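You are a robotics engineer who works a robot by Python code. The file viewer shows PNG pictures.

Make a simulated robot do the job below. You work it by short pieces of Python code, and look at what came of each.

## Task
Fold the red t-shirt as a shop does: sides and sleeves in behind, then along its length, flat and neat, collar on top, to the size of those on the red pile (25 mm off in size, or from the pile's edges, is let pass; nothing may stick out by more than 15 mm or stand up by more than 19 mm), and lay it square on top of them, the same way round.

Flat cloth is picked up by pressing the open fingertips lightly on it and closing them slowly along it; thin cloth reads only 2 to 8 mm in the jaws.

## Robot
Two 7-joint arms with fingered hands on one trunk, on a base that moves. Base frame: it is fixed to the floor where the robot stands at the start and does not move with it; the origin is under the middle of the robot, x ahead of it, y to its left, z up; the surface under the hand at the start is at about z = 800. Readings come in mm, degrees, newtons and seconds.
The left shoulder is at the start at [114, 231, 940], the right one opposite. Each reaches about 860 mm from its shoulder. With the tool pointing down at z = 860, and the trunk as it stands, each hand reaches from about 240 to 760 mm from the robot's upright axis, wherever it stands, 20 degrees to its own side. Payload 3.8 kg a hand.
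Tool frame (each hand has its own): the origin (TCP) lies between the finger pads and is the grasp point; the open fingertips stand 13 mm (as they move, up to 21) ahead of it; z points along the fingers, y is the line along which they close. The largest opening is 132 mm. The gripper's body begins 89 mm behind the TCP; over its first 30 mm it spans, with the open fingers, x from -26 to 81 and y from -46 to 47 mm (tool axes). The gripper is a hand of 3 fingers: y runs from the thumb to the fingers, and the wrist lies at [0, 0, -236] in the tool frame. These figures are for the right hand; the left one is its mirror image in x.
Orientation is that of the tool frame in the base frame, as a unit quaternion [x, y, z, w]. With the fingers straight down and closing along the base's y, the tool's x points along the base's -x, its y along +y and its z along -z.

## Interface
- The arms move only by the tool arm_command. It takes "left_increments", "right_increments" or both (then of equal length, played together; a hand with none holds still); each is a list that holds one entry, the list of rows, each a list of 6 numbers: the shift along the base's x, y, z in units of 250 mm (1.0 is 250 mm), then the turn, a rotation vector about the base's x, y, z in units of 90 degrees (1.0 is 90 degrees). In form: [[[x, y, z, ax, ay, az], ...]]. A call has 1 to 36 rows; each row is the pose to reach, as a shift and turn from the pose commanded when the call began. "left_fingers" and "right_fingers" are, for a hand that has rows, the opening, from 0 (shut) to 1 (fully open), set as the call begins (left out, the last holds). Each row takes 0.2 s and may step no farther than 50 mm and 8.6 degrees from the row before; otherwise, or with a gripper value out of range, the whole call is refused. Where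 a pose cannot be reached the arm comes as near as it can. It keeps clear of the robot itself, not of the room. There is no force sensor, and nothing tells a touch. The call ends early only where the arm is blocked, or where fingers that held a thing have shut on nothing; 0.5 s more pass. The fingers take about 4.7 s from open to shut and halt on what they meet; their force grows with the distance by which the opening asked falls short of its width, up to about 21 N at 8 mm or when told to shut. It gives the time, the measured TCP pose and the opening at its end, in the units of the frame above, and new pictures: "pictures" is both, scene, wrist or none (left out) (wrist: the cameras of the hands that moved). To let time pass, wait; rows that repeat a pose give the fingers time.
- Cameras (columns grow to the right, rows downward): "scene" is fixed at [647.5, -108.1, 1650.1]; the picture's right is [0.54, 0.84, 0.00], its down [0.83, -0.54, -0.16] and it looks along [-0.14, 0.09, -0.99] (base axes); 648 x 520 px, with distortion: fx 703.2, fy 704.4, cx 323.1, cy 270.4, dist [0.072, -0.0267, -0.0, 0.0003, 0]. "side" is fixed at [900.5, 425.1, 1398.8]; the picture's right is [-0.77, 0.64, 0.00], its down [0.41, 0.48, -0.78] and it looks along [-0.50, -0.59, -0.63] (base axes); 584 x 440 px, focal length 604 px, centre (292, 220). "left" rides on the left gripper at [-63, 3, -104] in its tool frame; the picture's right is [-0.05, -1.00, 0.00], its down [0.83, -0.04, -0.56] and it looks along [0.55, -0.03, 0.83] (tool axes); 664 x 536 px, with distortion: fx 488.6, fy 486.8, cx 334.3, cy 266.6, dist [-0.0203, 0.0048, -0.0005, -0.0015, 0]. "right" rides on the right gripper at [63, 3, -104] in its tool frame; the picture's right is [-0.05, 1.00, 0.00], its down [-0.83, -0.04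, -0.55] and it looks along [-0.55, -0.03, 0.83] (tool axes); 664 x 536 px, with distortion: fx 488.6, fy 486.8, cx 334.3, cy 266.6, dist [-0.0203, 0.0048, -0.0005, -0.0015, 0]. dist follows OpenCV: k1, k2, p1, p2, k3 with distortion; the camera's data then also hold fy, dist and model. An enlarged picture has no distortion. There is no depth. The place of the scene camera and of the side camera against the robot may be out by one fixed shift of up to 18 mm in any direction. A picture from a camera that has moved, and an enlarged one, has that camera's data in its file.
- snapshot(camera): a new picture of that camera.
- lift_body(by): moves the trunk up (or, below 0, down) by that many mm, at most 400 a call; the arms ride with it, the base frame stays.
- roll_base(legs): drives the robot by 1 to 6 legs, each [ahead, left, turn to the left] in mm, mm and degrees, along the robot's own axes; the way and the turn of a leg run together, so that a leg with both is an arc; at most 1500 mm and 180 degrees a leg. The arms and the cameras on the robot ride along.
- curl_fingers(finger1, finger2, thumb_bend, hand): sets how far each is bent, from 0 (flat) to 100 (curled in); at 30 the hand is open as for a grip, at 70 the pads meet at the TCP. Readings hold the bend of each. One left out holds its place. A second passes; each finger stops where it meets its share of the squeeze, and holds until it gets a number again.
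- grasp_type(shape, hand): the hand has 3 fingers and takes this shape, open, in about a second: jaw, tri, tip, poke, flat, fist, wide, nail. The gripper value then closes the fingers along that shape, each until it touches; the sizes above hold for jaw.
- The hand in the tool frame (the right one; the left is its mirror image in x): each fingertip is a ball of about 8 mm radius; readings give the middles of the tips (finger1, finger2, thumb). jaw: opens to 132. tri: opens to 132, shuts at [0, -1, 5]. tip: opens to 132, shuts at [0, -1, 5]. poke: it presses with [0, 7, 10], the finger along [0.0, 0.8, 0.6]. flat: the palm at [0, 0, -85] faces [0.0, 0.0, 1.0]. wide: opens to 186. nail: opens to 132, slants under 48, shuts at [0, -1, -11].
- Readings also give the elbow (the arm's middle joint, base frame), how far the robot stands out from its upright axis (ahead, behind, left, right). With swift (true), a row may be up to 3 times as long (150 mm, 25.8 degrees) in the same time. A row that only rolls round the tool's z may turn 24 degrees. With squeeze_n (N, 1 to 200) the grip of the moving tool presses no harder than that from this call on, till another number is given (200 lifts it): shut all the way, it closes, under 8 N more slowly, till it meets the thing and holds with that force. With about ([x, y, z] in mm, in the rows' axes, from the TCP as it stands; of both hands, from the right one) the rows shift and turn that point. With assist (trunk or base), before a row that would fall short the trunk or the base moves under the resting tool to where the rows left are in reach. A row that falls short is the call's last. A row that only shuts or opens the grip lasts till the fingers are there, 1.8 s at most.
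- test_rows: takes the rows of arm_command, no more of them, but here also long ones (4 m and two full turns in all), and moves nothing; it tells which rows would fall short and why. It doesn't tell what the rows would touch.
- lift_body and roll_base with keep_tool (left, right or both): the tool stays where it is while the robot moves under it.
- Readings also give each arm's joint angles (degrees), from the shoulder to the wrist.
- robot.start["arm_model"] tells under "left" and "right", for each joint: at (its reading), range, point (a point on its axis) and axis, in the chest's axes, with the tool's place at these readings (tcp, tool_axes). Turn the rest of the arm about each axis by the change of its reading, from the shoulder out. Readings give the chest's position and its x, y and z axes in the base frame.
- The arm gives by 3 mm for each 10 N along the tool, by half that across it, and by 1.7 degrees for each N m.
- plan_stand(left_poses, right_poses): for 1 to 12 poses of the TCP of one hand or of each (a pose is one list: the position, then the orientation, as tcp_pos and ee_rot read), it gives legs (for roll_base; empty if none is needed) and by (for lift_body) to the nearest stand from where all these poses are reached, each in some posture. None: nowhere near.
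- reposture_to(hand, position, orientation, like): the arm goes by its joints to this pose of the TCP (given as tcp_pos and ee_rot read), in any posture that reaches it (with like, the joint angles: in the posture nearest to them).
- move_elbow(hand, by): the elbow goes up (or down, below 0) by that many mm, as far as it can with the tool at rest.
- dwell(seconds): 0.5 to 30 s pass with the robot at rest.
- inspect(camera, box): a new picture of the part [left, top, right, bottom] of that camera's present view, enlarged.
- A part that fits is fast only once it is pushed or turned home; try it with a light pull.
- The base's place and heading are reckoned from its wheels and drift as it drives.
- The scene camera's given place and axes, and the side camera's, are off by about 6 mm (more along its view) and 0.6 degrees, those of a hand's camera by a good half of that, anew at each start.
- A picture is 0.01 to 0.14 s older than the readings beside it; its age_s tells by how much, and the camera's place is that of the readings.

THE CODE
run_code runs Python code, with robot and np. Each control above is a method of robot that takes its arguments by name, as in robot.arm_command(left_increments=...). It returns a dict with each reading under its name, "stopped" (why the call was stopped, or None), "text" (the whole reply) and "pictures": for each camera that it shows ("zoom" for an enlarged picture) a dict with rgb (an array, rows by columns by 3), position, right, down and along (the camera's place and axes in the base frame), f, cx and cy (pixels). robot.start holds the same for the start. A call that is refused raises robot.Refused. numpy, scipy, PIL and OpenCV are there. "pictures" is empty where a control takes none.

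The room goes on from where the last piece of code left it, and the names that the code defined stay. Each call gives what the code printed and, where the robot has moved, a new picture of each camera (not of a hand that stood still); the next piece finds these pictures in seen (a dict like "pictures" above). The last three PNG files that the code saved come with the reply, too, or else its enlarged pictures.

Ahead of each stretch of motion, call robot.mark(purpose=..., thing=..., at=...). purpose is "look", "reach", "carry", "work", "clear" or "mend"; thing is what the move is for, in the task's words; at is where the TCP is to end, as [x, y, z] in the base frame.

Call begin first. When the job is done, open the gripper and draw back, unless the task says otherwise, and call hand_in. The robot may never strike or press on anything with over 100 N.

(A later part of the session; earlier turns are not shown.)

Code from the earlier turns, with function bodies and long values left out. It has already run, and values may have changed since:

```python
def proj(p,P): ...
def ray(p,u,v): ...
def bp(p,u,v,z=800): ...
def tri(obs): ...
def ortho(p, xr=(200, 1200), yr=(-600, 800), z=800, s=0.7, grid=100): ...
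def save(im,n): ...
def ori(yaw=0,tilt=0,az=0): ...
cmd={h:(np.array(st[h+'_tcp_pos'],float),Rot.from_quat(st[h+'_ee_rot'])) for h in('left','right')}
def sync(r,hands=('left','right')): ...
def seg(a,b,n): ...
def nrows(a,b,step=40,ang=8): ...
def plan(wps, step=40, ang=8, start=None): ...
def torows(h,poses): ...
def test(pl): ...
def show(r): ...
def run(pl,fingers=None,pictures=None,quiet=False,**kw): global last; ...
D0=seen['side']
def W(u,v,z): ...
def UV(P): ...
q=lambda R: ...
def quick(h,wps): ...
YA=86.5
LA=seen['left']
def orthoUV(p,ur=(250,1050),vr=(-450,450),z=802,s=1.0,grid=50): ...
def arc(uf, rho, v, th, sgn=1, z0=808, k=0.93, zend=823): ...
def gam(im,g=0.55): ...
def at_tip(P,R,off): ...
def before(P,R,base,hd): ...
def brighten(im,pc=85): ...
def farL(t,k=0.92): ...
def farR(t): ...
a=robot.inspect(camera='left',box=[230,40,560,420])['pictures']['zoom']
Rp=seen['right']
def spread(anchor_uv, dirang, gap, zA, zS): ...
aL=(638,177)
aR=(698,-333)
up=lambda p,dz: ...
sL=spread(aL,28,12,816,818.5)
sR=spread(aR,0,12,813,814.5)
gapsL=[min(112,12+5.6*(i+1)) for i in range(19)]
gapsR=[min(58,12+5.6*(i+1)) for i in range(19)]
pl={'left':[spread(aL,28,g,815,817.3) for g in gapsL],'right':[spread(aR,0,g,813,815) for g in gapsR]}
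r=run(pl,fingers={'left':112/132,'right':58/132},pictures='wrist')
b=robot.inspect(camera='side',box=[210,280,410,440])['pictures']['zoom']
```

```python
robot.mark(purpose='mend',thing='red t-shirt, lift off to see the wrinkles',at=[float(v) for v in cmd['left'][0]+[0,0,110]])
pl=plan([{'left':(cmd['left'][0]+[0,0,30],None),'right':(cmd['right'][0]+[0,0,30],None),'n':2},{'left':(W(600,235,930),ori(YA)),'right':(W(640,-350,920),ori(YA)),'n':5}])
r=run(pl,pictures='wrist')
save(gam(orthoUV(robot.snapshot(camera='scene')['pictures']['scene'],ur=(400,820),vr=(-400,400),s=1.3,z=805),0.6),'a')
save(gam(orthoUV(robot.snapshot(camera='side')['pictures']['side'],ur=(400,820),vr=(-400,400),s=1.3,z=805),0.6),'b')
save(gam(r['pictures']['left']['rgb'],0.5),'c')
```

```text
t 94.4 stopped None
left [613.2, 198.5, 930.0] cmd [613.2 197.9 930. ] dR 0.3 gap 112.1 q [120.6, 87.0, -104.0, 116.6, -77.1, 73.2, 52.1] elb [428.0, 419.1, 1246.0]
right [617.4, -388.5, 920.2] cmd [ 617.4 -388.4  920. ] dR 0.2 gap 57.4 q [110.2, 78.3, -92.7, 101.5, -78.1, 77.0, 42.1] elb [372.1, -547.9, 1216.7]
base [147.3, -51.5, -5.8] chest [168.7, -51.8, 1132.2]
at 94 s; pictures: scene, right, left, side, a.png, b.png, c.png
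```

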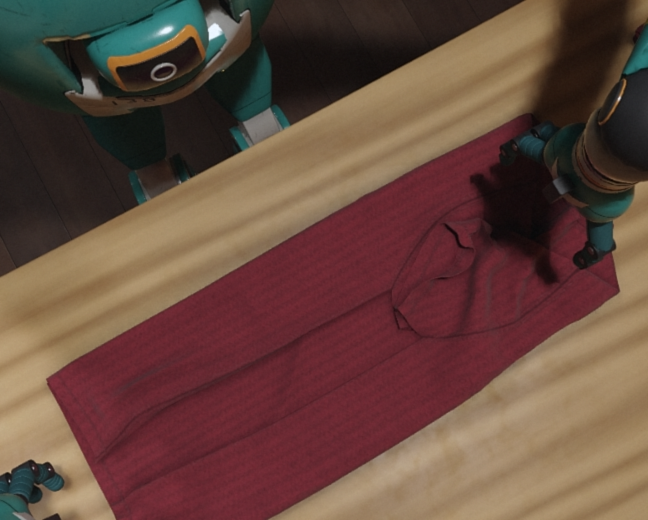

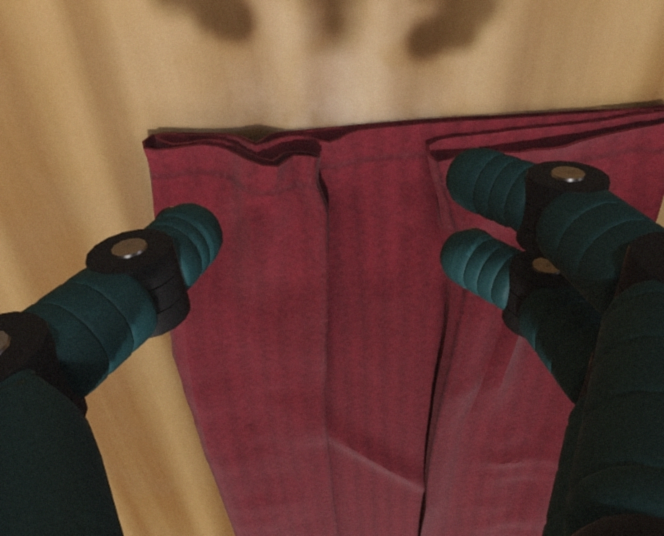

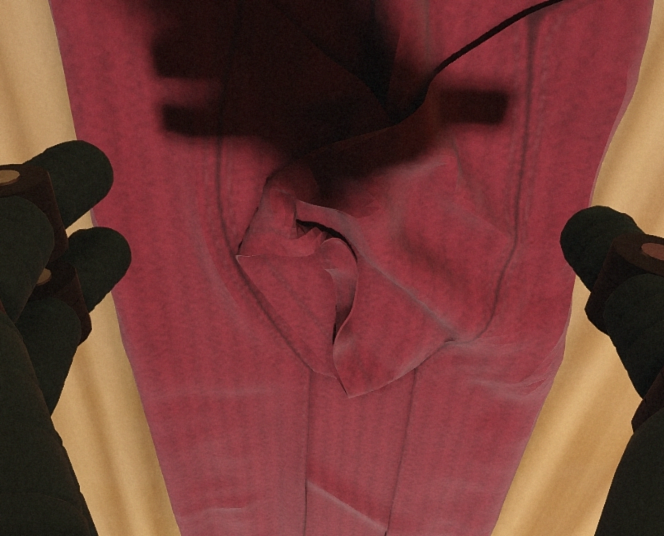

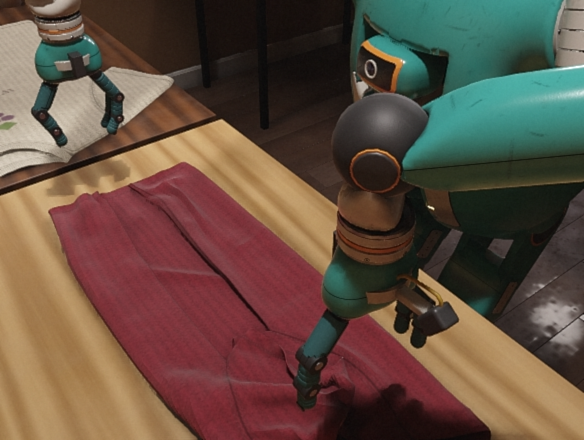

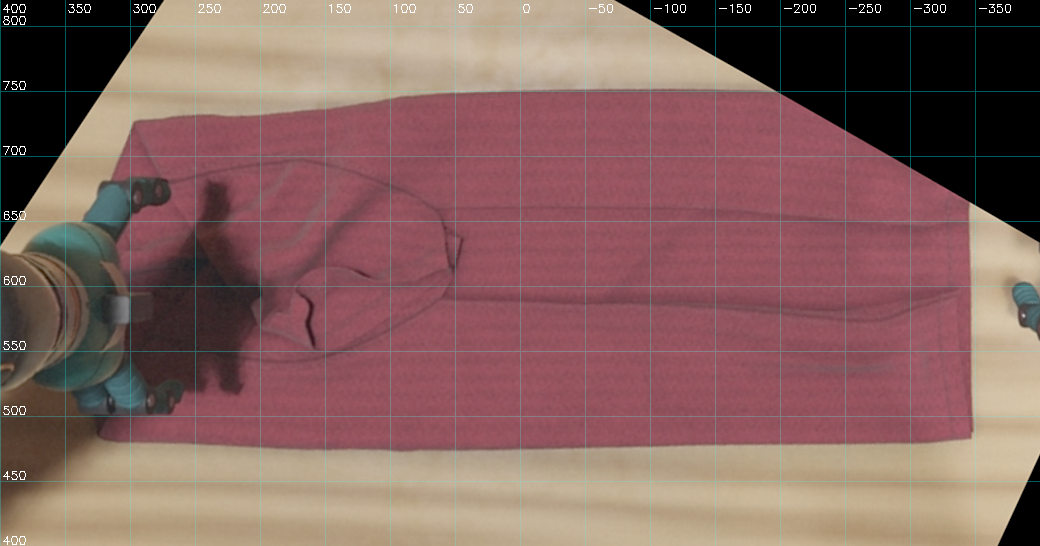

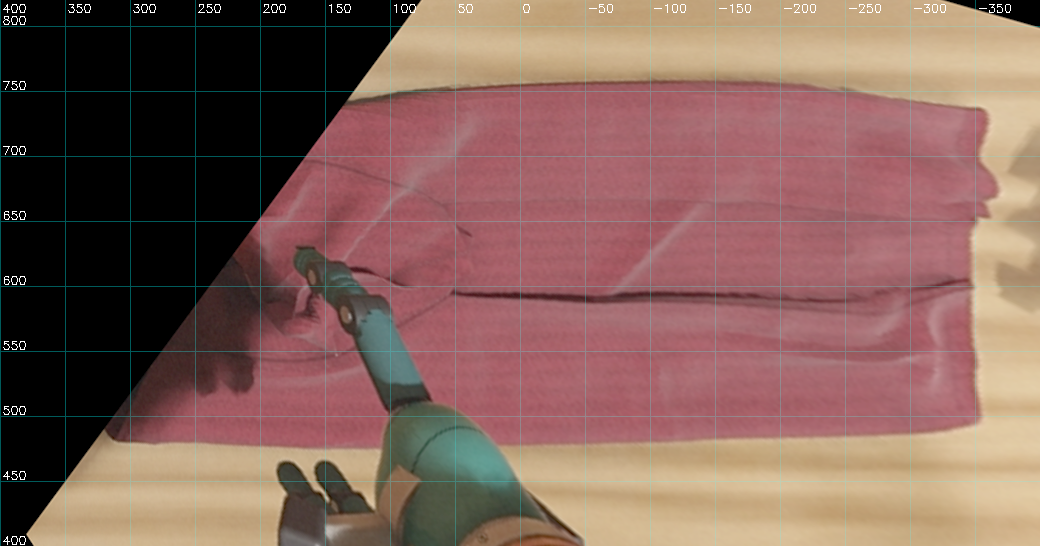

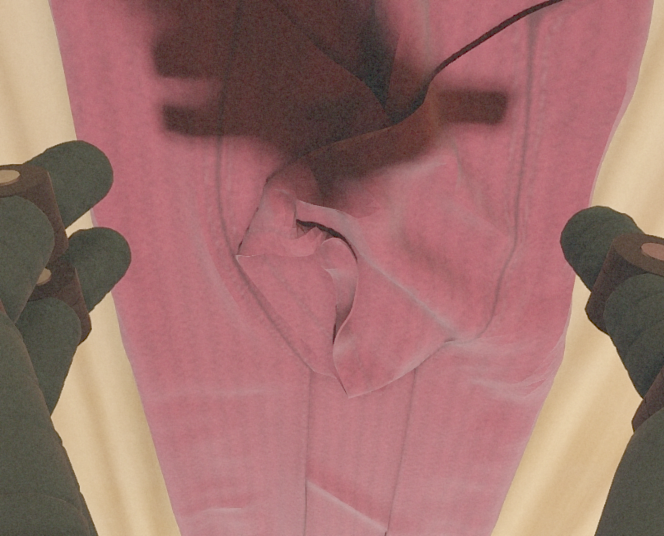

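```python
a=robot.inspect(camera='left',box=[190,110,430,410])['pictures']['zoom']
b=robot.inspect(camera='scene',box=[380,170,540,350])['pictures']['zoom']
c=robot.inspect(camera='side',box=[220,300,400,440])['pictures']['zoom']
Za,Zb,Zc=a,b,c
save(gam(a['rgb'],0.5),'a');save(gam(b['rgb'],0.5),'b');save(gam(c['rgb'],0.5),'c')
```

```text
at 94 s; pictures: a.png, b.png, c.png
```

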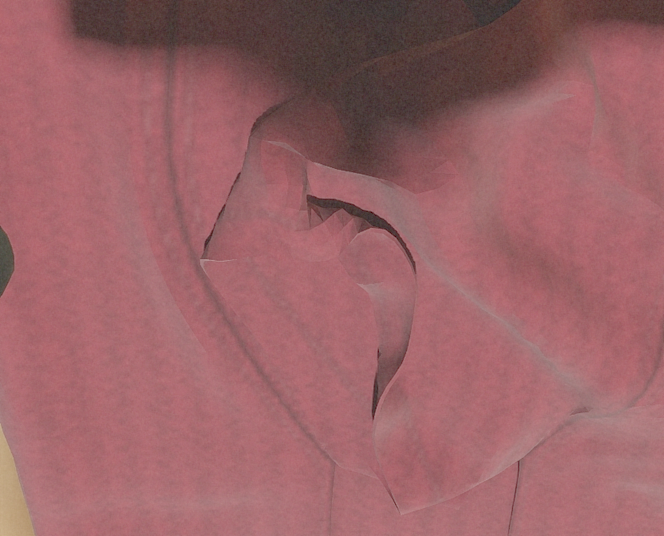

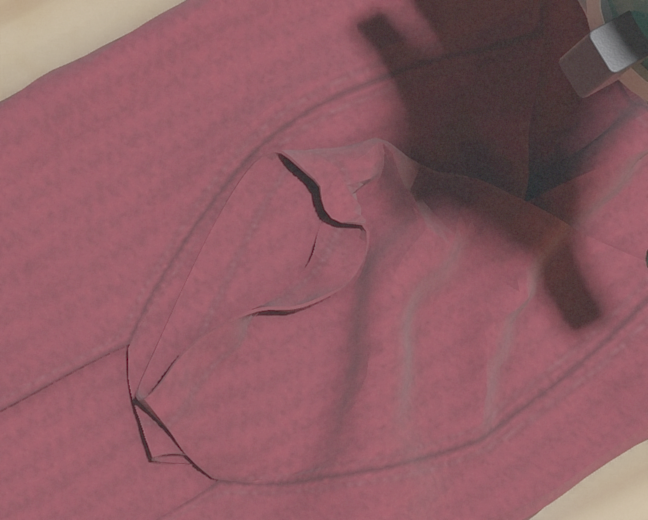

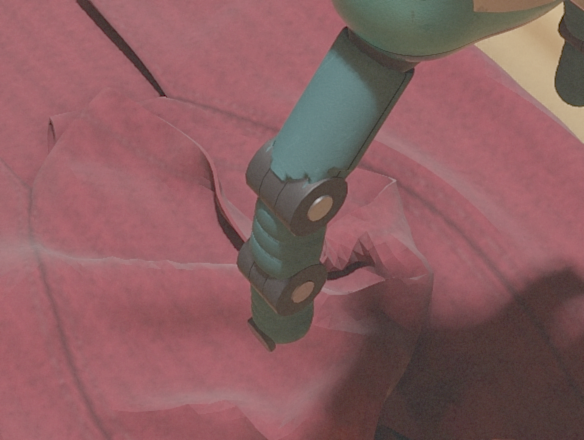

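```python
Rp=seen['right'];Lp=seen['left']
print('R far hem corner',UV(bp(Rp,143,143,808)),'edge',UV(bp(Rp,172,340,806)),UV(bp(Rp,235,530,806)),'hem',UV(bp(Rp,400,122,803)),UV(bp(Rp,660,104,803)))
print('L far edge',UV(bp(Lp,652,5,806)),UV(bp(Lp,596,190,806)),'near edge',UV(bp(Lp,50,5,805)))
Rr=ori(YA,10,-3.5);oL=[0,28,5];oR=[0,26,5]
cL=(711,280);cR=(717,-326)
robot.mark(purpose='mend',thing='red t-shirt, draw the far corners out',at=[float(v) for v in W(cL[0]+58,cL[1]+18,822)])
pl=plan([{'left':at_tip(W(*cL,850),Rr,oL),'right':at_tip(W(*cR,850),Rr,oR),'n':10},{'left':at_tip(W(*cL,822),Rr,oL),'right':at_tip(W(*cR,822),Rr,oR),'n':3},{'left':at_tip(W(*cL,811.5),Rr,oL),'right':at_tip(W(*cR,811.5),Rr,oR),'n':2}])
t=robot.test_rows(**{h+'_increments':torows(h,pl[h]) for h in pl}); print(t['text'])
if 'every row is in reach' in t['text']:
    r=run(pl,fingers={'left':40/132,'right':36/132}); print(r['left_fingertips'],r['right_fingertips'])
```

```text
R far hem corner [ 726.7 -342.9  808. ] edge [ 742.3 -222.3  806. ] [739.7  -8.  806. ] hem [ 610.3 -345.3  803. ] [ 494.3 -348.3  803. ]
L far edge [730.2 285.  806. ] [735.4 201.3 806. ] near edge [480.8 272.  805. ]
every row is in reach
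left fingertips at the last pose, as now bent (base frame): [[693.0, 250.0, 804.0], [691.0, 226.0, 805.0], [818.0, 230.0, 827.0]]
right fingertips at the last pose, as now bent (base frame): [[684.0, -380.0, 810.0], [686.0, -356.0, 810.0], [759.0, -373.0, 824.0]]
t 97.8 stopped None
left [753.6, 234.2, 822.8] cmd [753.4 234.4 821.3] dR 0.3 gap 38.9 q [105.0, 73.4, -105.1, 88.3, -84.2, 54.4, 38.5] elb [487.1, 380.9, 1187.0]
right [720.4, -370.0, 822.4] cmd [ 720.5 -370.7  820.9] dR 0.1 gap 35.5 q [101.7, 62.4, -95.3, 83.2, -88.3, 60.7, 41.2] elb [435.1, -502.0, 1161.1]
base [147.3, -51.5, -5.8] chest [168.4, -51.8, 1131.8]
[[-11.3, 27.7, 5.2], [12.9, 26.7, 4.4], [-0.2, -28.1, 3.9]] [[11.7, 25.2, 4.4], [-12.0, 25.9, 5.2], [-0.3, -27.3, 4.3]]
at 98 s; pictures: scene, right, left, side
```

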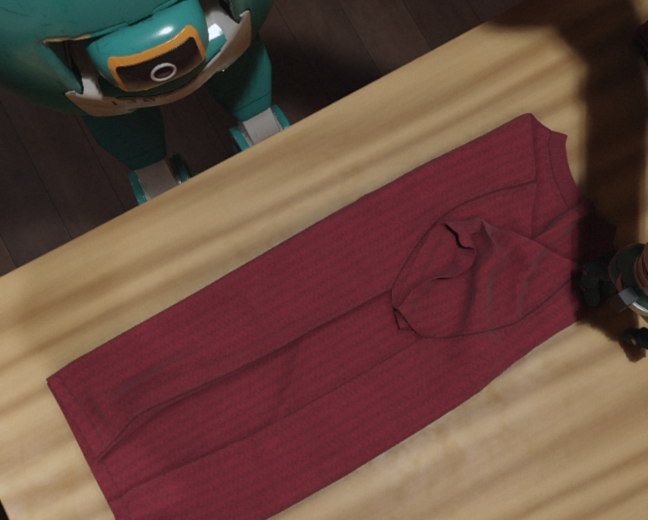

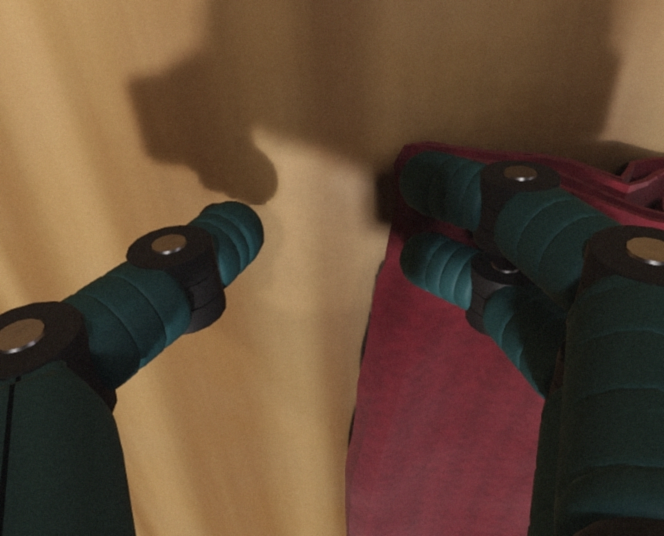

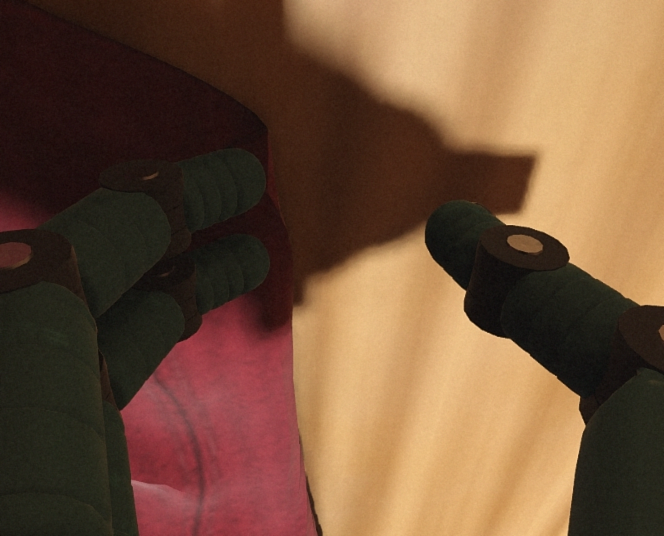

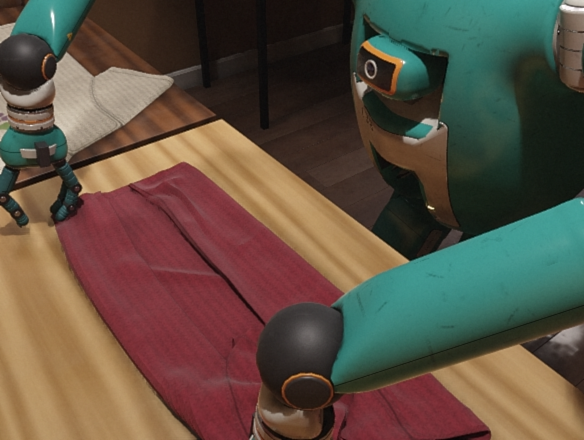

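```python
pl=plan([{'left':at_tip(W(cL[0]+31,cL[1]+19,811),Rr,oL),'right':at_tip(W(cR[0]+29,cR[1]-3,811),Rr,oR),'n':6}])
r=run(pl)
save(gam(orthoUV(robot.snapshot(camera='scene')['pictures']['scene'],ur=(400,820),vr=(-400,400),s=1.3,z=805),0.6),'a')
save(gam(orthoUV(robot.snapshot(camera='side')['pictures']['side'],ur=(400,820),vr=(-400,400),s=1.3,z=805),0.6),'b')
```

```text
t 99.6 stopped None
left [785.1, 250.5, 822.8] cmd [785.5 251.5 820.8] dR 0.3 gap 40.3 q [103.9, 69.9, -104.7, 77.7, -78.6, 55.1, 29.7] elb [497.9, 367.1, 1179.2]
right [748.5, -375.0, 821.7] cmd [ 749.2 -375.4  820.4] dR 0.1 gap 35.5 q [100.9, 58.0, -94.0, 73.4, -85.7, 61.9, 35.1] elb [448.9, -484.1, 1151.0]
base [147.3, -51.5, -5.8] chest [168.1, -51.9, 1132.5]
at 100 s; pictures: scene, right, left, side, a.png, b.png
```

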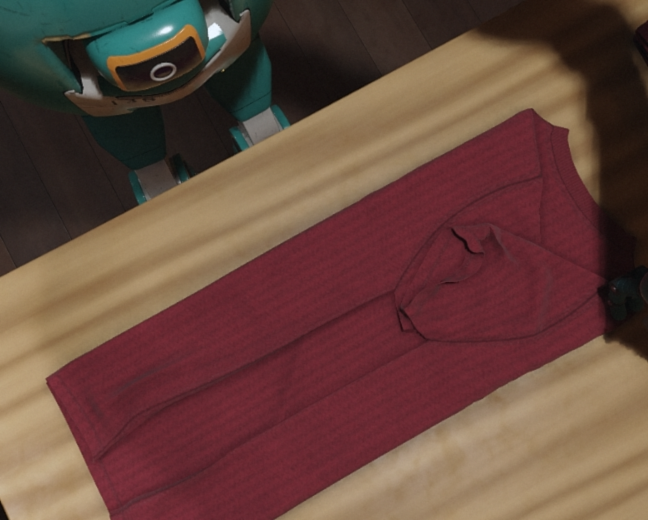

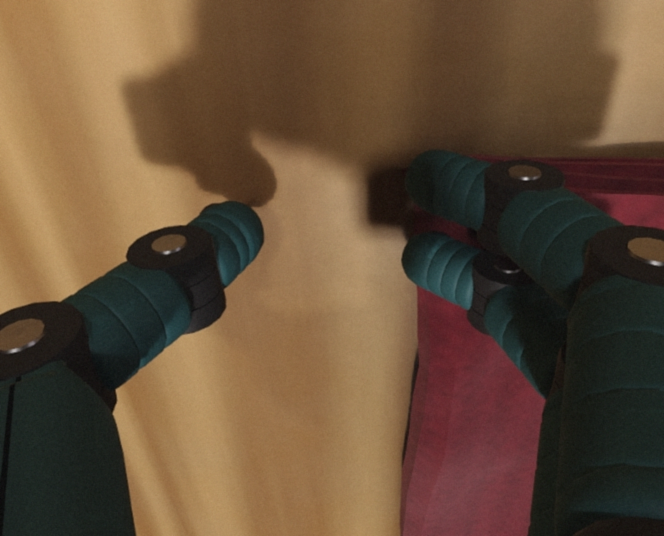

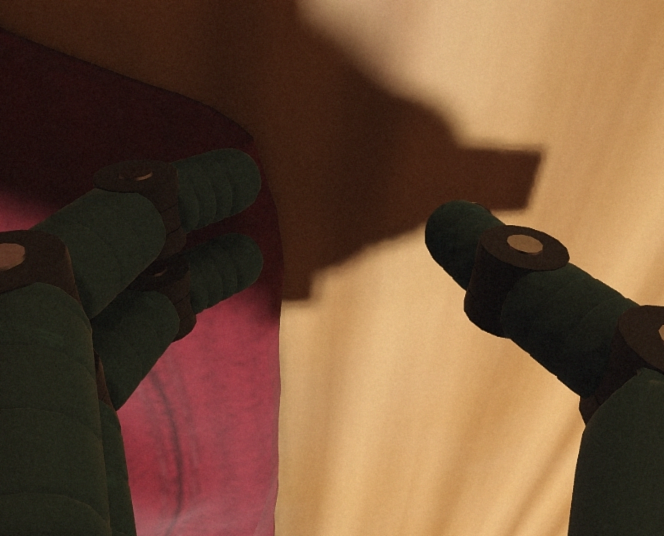

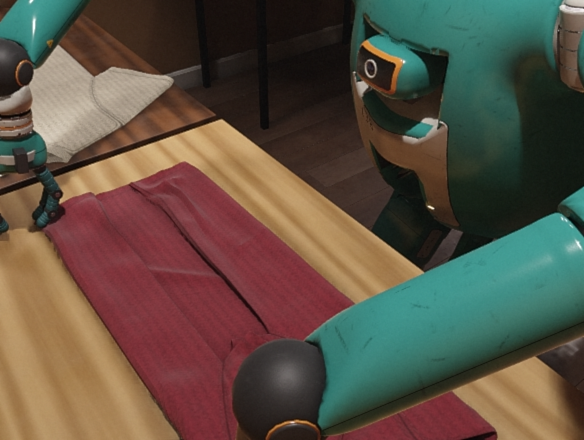

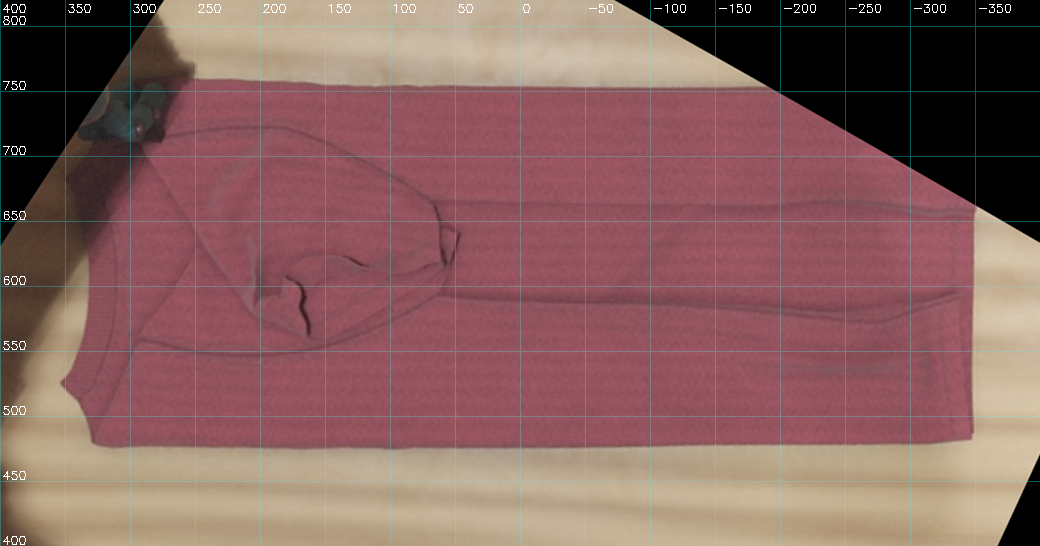

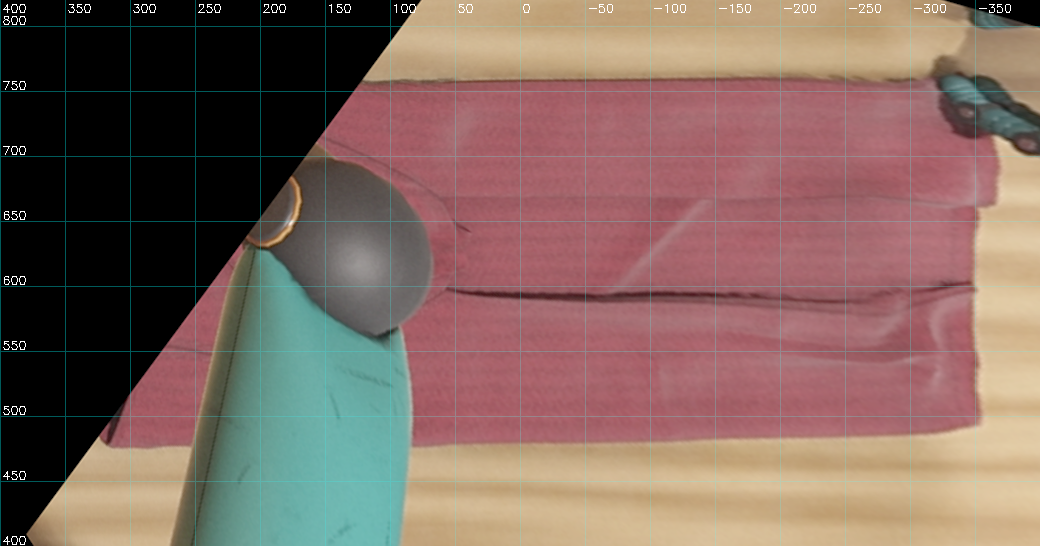

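```python
robot.mark(purpose='mend',thing='red t-shirt, bunched far sleeve tip',at=[float(v) for v in W(595,215,880)])
pl=plan([{'left':(cmd['left'][0]+[0,0,30],None),'right':(cmd['right'][0]+[0,0,30],None),'n':2},{'left':(W(595,220,885),ori(YA)),'right':(W(640,-335,900),ori(YA)),'step':35}])
r=run(pl,pictures='wrist')
Za=robot.inspect(camera='left',box=[220,100,480,400])['pictures']['zoom']
Zb=robot.inspect(camera='scene',box=[400,190,520,300])['pictures']['zoom']
Zc=robot.inspect(camera='side',box=[260,330,380,430])['pictures']['zoom']
save(gam(Za['rgb'],0.42),'a');save(gam(Zb['rgb'],0.42),'b');save(gam(Zc['rgb'],0.42),'c')
```

```text
t 101.8 stopped None
left [607.5, 183.2, 885.0] cmd [607.3 183.3 885. ] dR 0.1 gap 40.0 q [117.0, 83.6, -106.1, 118.3, -81.8, 67.3, 56.9] elb [446.2, 409.1, 1232.1]
right [618.3, -373.8, 900.3] cmd [ 618.4 -373.4  900. ] dR 0.2 gap 35.5 q [109.7, 76.3, -93.8, 102.5, -79.4, 74.8, 44.9] elb [382.0, -542.0, 1209.9]
base [147.4, -51.5, -5.8] chest [170.2, -52.0, 1130.7]
at 102 s; pictures: scene, right, left, side, a.png, b.png, c.png
```

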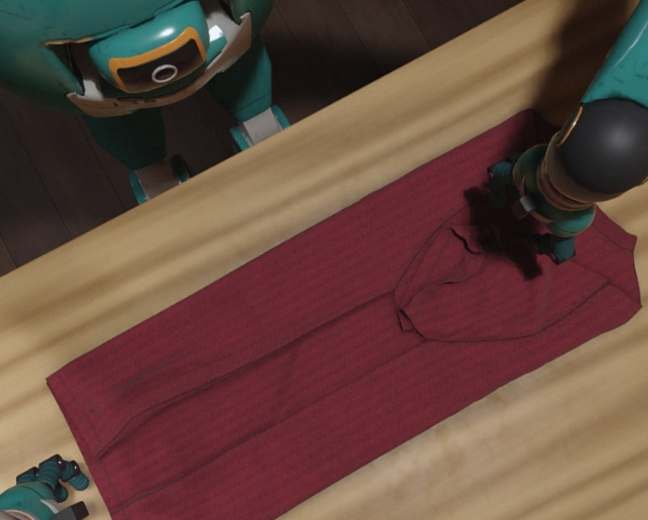

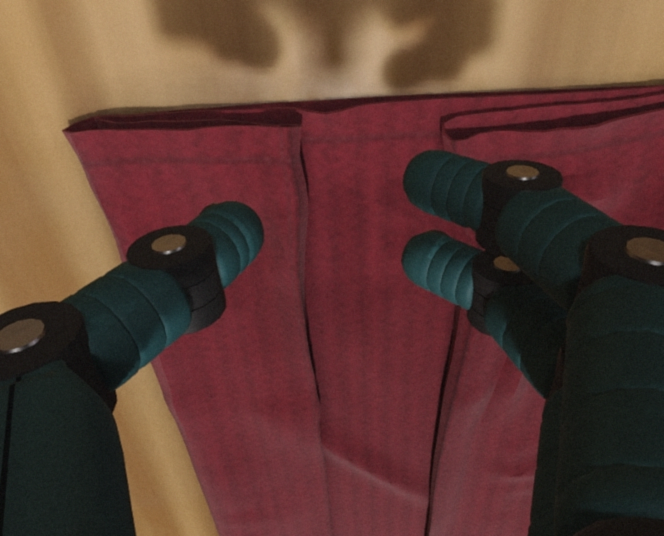

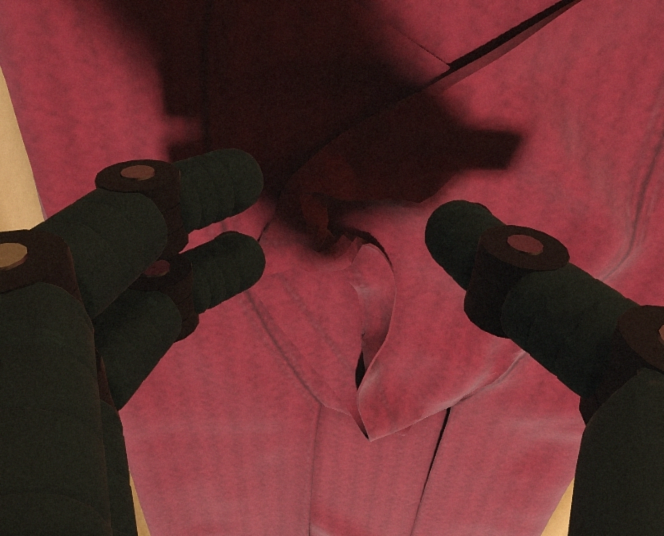

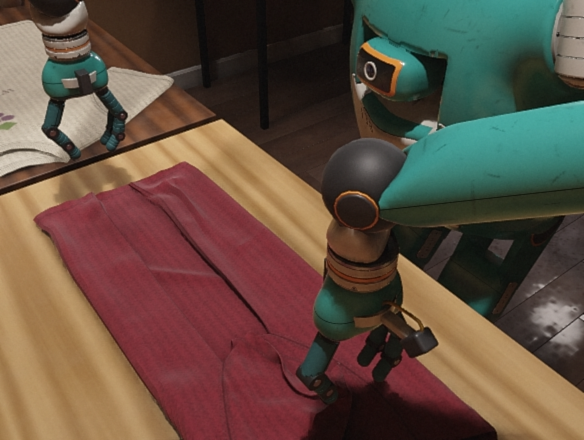

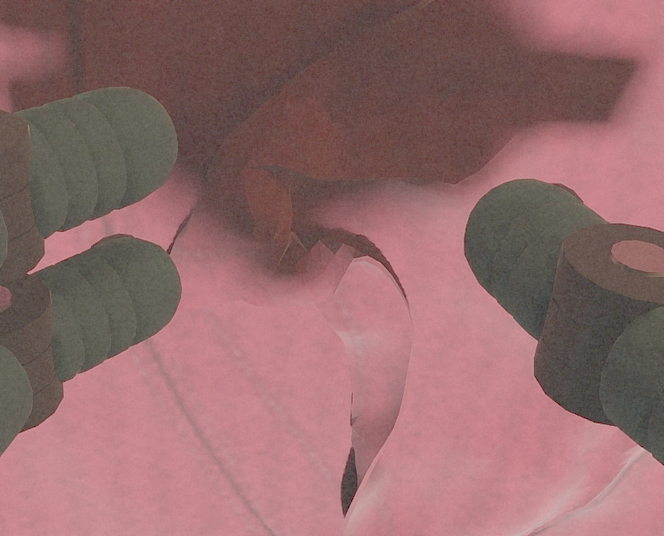

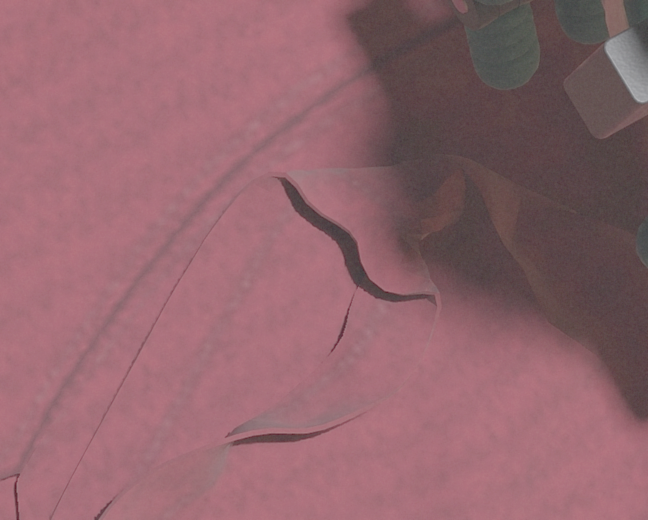

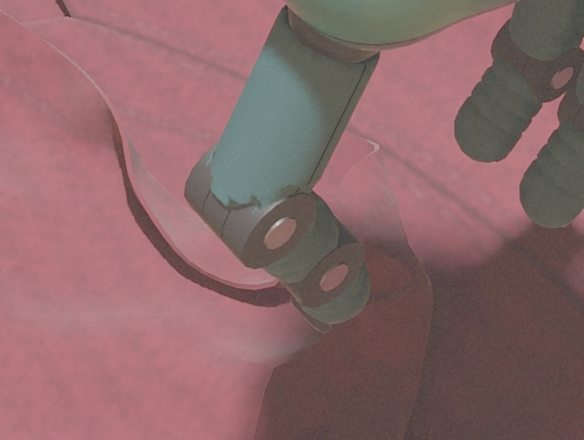

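```python
X,e=tri([(Zb,437,297),(Za,356,258)]);print('apex',UV(X),e)
X,e=tri([(Zb,275,177),(Zc,378,145)]);print('crease corner',UV(X),e)
X,e=tri([(Zb,418,240),(Za,293,232)]);print('knot',UV(X),e)
X,e=tri([(Zb,462,172),(Za,246,168)]);print('knot2',UV(X),e)
print(UV(bp(Za,356,258,820)),UV(bp(Zb,437,297,820)))
save(gam(orthoUV(Za,ur=(520,680),vr=(100,260),s=5,z=818,grid=20),0.42),'a')
```

```text
apex [609.6 178.9 814.4] [0.8560182831616016, 0.8560182831614822]
crease corner [563.4 156.3 822. ] [1.1182445846523157, 1.1182445846525155]
knot [594.5 183.3 811.2] [0.9992743267905747, 0.9992743267903366]
knot2 [584.3 201.2 815.2] [0.18873855424022895, 0.18873855424013963]
[609.9 182.4 820. ] [609.  177.1 820. ]
at 102 s; pictures: a.png
```

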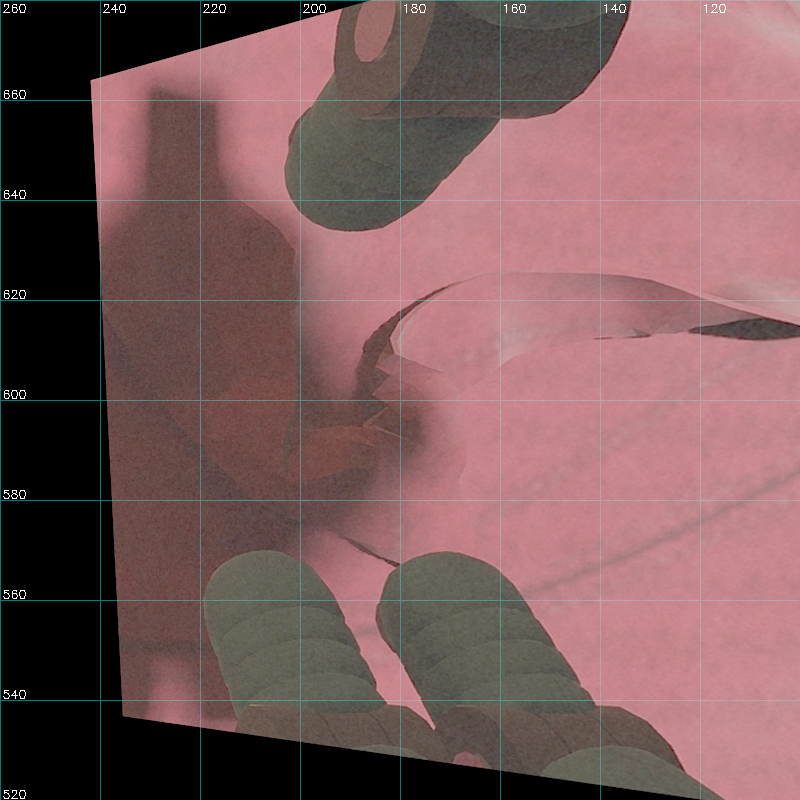

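```python
sL=spread((652,167),-6,22,815.3,817.3)
robot.mark(purpose='mend',thing='red t-shirt, stroke far sleeve tip flat',at=[float(v) for v in sL[0]])
r=run(plan([{'left':up(sL,25),'n':3},{'left':up(sL,8),'n':2},{'left':sL,'n':2}]),fingers={'left':22/132},pictures='wrist')
print(r['left_fingertips'],r['left_bend'])
save(gam(r['pictures']['left']['rgb'],0.42),'a')
```

```text
t 103.7 stopped None
left [642.3, 129.6, 821.8] cmd [642.1 130.  820.9] dR 0.1 gap 21.1 q [109.9, 66.4, -106.2, 102.9, -79.4, 63.9, 50.6] elb [510.0, 344.0, 1196.9]
right [618.1, -373.9, 900.3] cmd [ 618.4 -373.4  900. ] dR 0.2 gap 35.5 q [109.3, 76.0, -94.0, 102.2, -79.5, 74.5, 44.7] elb [382.1, -542.1, 1210.9]
base [147.3, -51.5, -5.8] chest [168.7, -51.8, 1132.1]
[[-12.4, 18.8, 5.0], [11.3, 17.6, 5.1], [0.2, -20.8, 3.8]] [64.0, 64.0, 64.0]
at 104 s; pictures: scene, left, side, a.png
```

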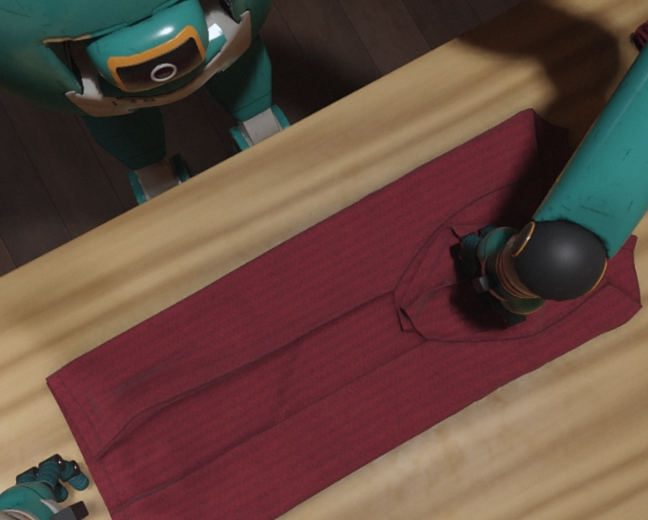

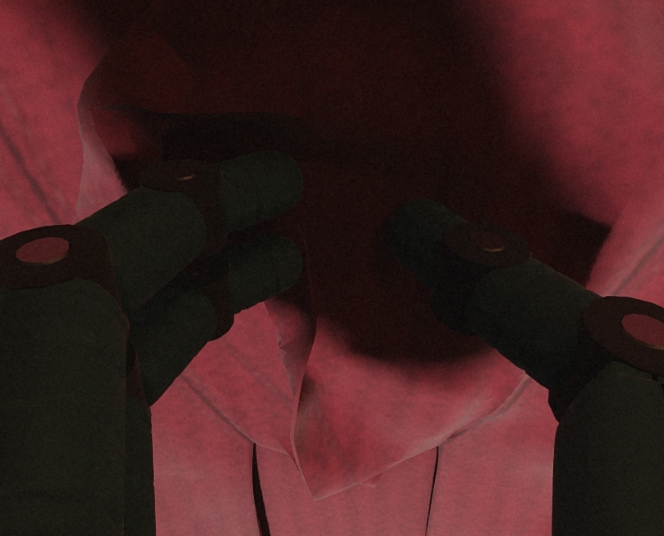

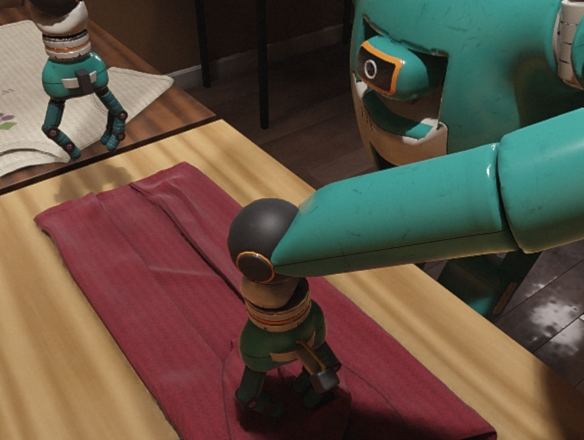

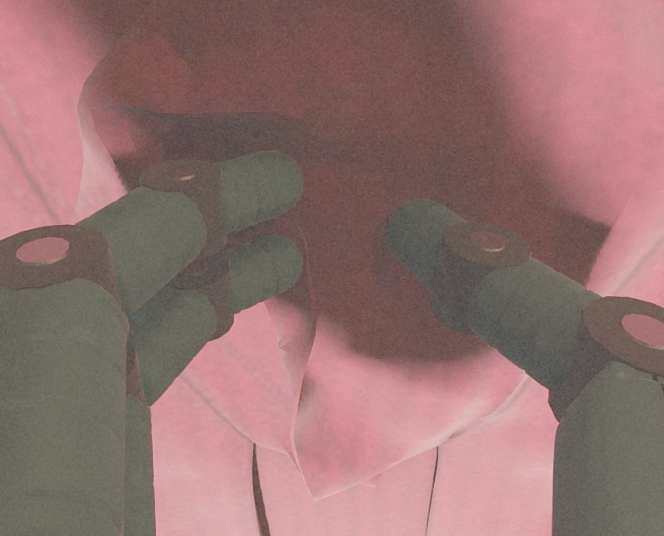

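```python
r=robot.curl_fingers(finger1=27,finger2=27,hand='left'); show(r); print(r['left_bend'],r['left_fingertips'])
r=robot.dwell(seconds=0.6); print(r['left_bend'],r['left_fingertips'])
save(gam(robot.snapshot(camera='left')['pictures']['left']['rgb'],0.42),'a')
save(gam(robot.inspect(camera='scene',box=[370,170,560,350])['pictures']['zoom']['rgb'],0.5),'b')
```

```text
t 104.9 stopped None
left [642.3, 129.7, 821.7] cmd [642.1 130.  820.9] dR 0.0 gap 67.7 q [109.9, 66.4, -106.2, 102.9, -79.4, 63.9, 50.6] elb [510.1, 345.1, 1196.8]
right [618.1, -373.8, 900.2] cmd [ 618.4 -373.4  900. ] dR 0.2 gap 35.5 q [109.3, 76.0, -94.0, 102.2, -79.5, 74.5, 44.7] elb [382.1, -542.1, 1210.9]
base [147.3, -51.5, -5.8] chest [168.8, -51.8, 1132.0]
[37.0, 37.0, 63.0] [[-12.5, 61.0, 5.7], [12.0, 61.8, 6.0], [0.2, -20.8, 3.8]]
[28.0, 30.0, 63.0] [[-12.4, 76.2, 5.7], [11.9, 75.5, 4.9], [0.2, -20.8, 3.8]]
at 106 s; pictures: scene, left, side, a.png, b.png
```

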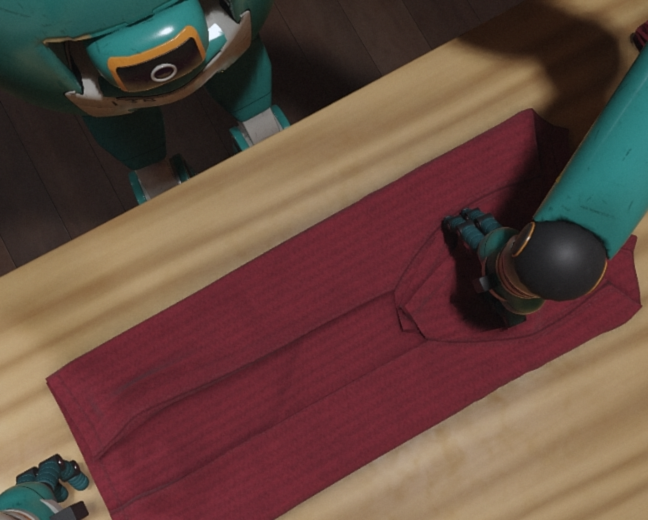

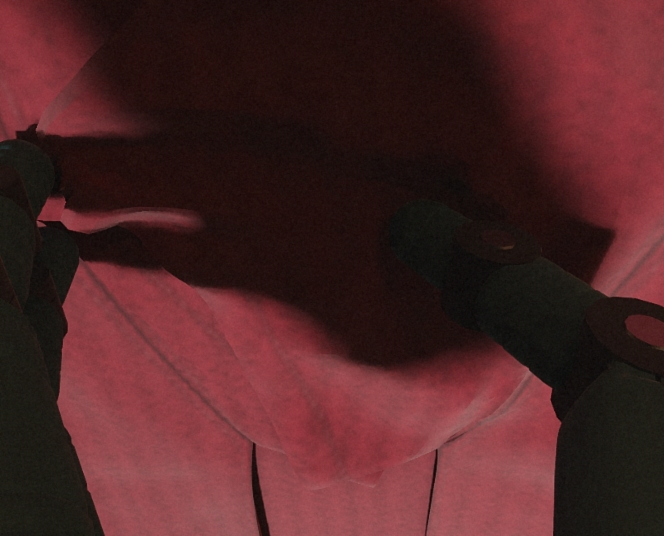

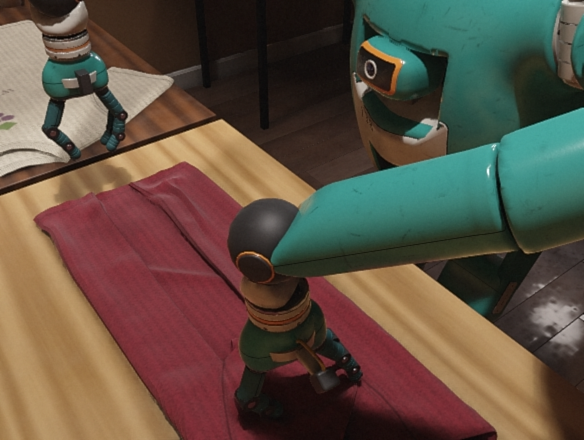

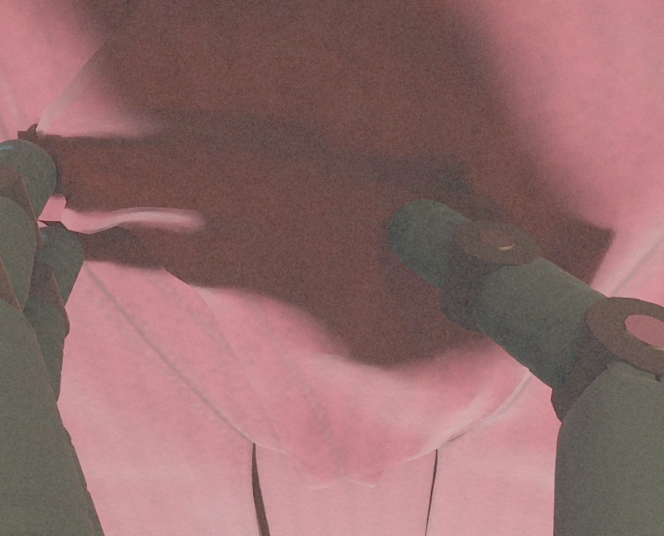

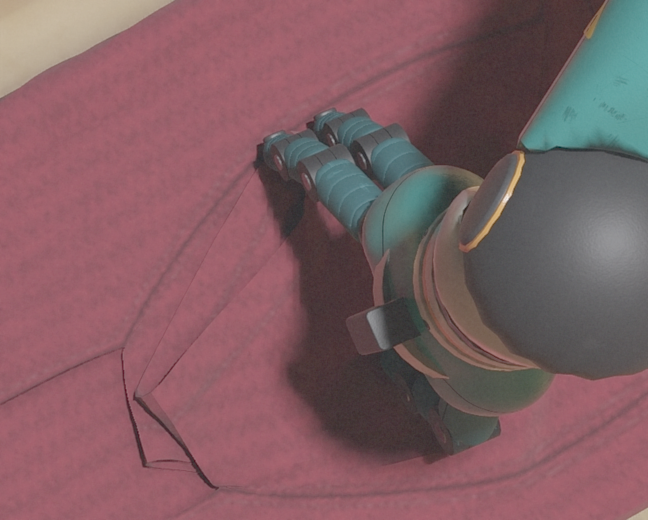

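```python
print('feet front',np.round(bp(LA,180,30,20)),np.round(bp(LA,195,130,20)))
print('brown table leg',np.round(bp(D0,264,128,0)))
def rel(P,R,ub,vb,hd=-3.5):
    b=W(ub,vb,0)[:2]; return before(P,R,b,hd)
Y0=-3.5
def tst(wl,wr,ub,vb):
    L=[(cmd['left'][0]+[0,0,100],cmd['left'][1])]+[rel(*w,ub,vb) for w in wl]
    Rr_=[cmd['right']]+[rel(*w,ub,vb) for w in wr]
    t=robot.test_rows(left_increments=torows('left',L),right_increments=torows('right',Rr_)); print(ub,vb,t['text'].split('left fingertips')[0])
for ub,vb in[(165,-245),(180,-230)]:
    tst([(W(731,-200,900),ori(40)),(W(731,-325,900),ori(Y0)),(W(731,-325,815),ori(Y0)),(W(731,-210,1010),ori(Y0))],
        [(W(503,-400,900),ori(40)),(W(503,-325,900),ori(Y0)),(W(503,-325,815),ori(Y0)),(W(503,-210,1010),ori(Y0))],ub,vb)
for ub,vb in[(165,155),(180,170)]:
    tst([(W(731,300,900),ori(40)),(W(731,190,1010),ori(Y0)),(W(731,280,835),ori(Y0,20,-93.5))],
        [(W(503,0,900),ori(40)),(W(503,190,1010),ori(Y0)),(W(503,280,835),ori(Y0,20,-93.5))],ub,vb)
```

```text
feet front [125.  97.  20.] [121. -90.  20.]
brown table leg [ -529. -1476.     0.]
165 -245 right hand would fall short: row 4 (row 4: joint 3, 7 at its end (1 is at the shoulder); short by 18.0 mm and 0.0 degrees; another posture of the arm reaches the last pose; with assist the robot looks for a place from which the rows are in reach)

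180 -230 right hand would fall short: row 4 (row 4: joint 3, 7 at its end (1 is at the shoulder); short by 44.0 mm and 0.0 degrees; another posture of the arm reaches the last pose; with assist the robot looks for a place from which the rows are in reach)

165 155 every row is in reach

180 170 every row is in reach
at 106 s; pictures: scene, side
```

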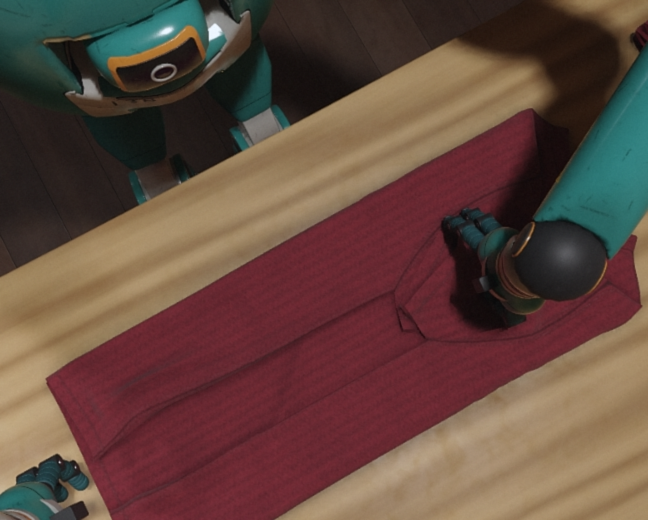

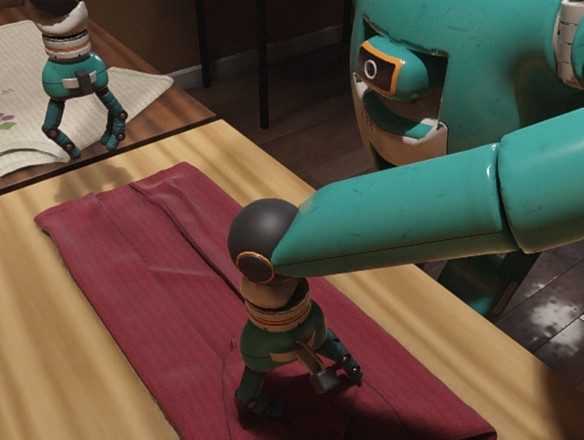

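```python
Y1=176.5
for ub,vb in[(160,-245)]:
    tst([(W(731,-200,900),ori(40)),(W(731,-325,900),ori(Y0)),(W(731,-325,815),ori(Y0)),(W(731,-210,1010),ori(Y0))],
        [(W(503,-400,900),ori(130)),(W(503,-325,900),ori(Y1)),(W(503,-325,815),ori(Y1)),(W(503,-210,1010),ori(Y1))],ub,vb)
for ub,vb in[(160,155)]:
    tst([(W(731,300,900),ori(40)),(W(731,190,1010),ori(Y0)),(W(731,280,835),ori(Y0,20,-93.5))],
        [(W(503,0,900),ori(130)),(W(503,190,1010),ori(Y1)),(W(503,280,835),ori(Y1,20,-93.5))],ub,vb)
```

```text
160 -245 every row is in reach

160 155 every row is in reach
at 106 s; pictures: scene, side
```

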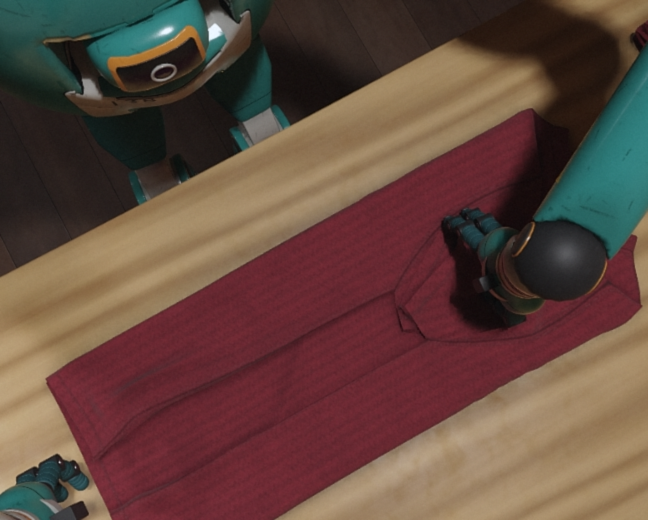

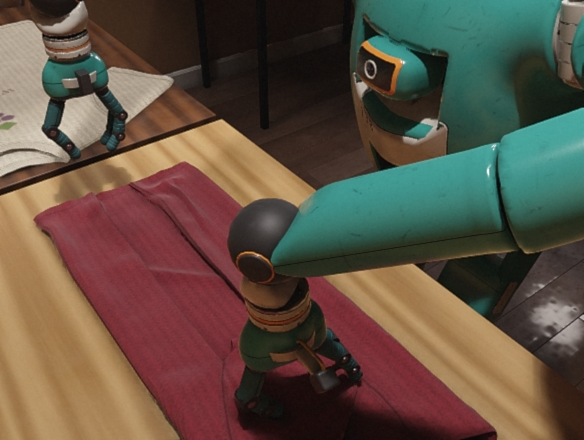

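```python
robot.mark(purpose='reach',thing='red t-shirt, hem corners',at=[float(v) for v in W(731,-322,900)])
r=run(plan([{'left':(cmd['left'][0]+[0,0,35],None),'n':2}]),quiet=True)
pl=plan([{'left':rel(W(731,-318,900),ori(Y0),160,-245),'right':rel(W(503,-318,900),ori(Y1),160,-245),'step':30}])
t=robot.test_rows(**{h+'_increments':torows(h,pl[h]) for h in pl}); print(t['text'])
if 'every row is in reach' in t['text']:
    r=run(pl,fingers={'left':40/132,'right':40/132})
    S5=robot.snapshot(camera='scene')['pictures']['scene']
    save(gam(orthoUV(S5,ur=(400,820),vr=(-400,400),s=1.3,z=805),0.6),'a')
    save(gam(robot.inspect(camera='scene',box=[370,170,560,350])['pictures']['zoom']['rgb'],0.5),'b')
    save(gam(robot.inspect(camera='side',box=[210,300,410,440])['pictures']['zoom']['rgb'],0.6),'c')
```

```text
every row is in reach
left fingertips at the last pose, as now bent (base frame): [[728.0, -106.0, 896.0], [704.0, -104.0, 896.0], [706.0, -203.0, 896.0]]
right fingertips at the last pose, as now bent (base frame): [[491.0, -186.0, 895.0], [467.0, -183.0, 895.0], [484.0, -132.0, 896.0]]
t 109.3 stopped None
left [708.0, -181.5, 899.8] cmd [ 708.  -181.8  900. ] dR 0.2 gap 39.2 q [116.7, 15.3, -89.6, 47.6, -74.8, 82.3, -34.8] elb [540.9, 64.0, 1169.1]
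right [481.3, -158.7, 899.7] cmd [ 481.2 -158.8  900. ] dR 0.2 gap 39.6 q [114.7, 54.1, -88.8, 129.3, -85.4, 74.7, 8.2] elb [464.9, -446.7, 1213.2]
base [147.3, -51.5, -5.8] chest [169.0, -51.8, 1131.8]
at 109 s; pictures: scene, right, left, side, a.png, b.png, c.png
```

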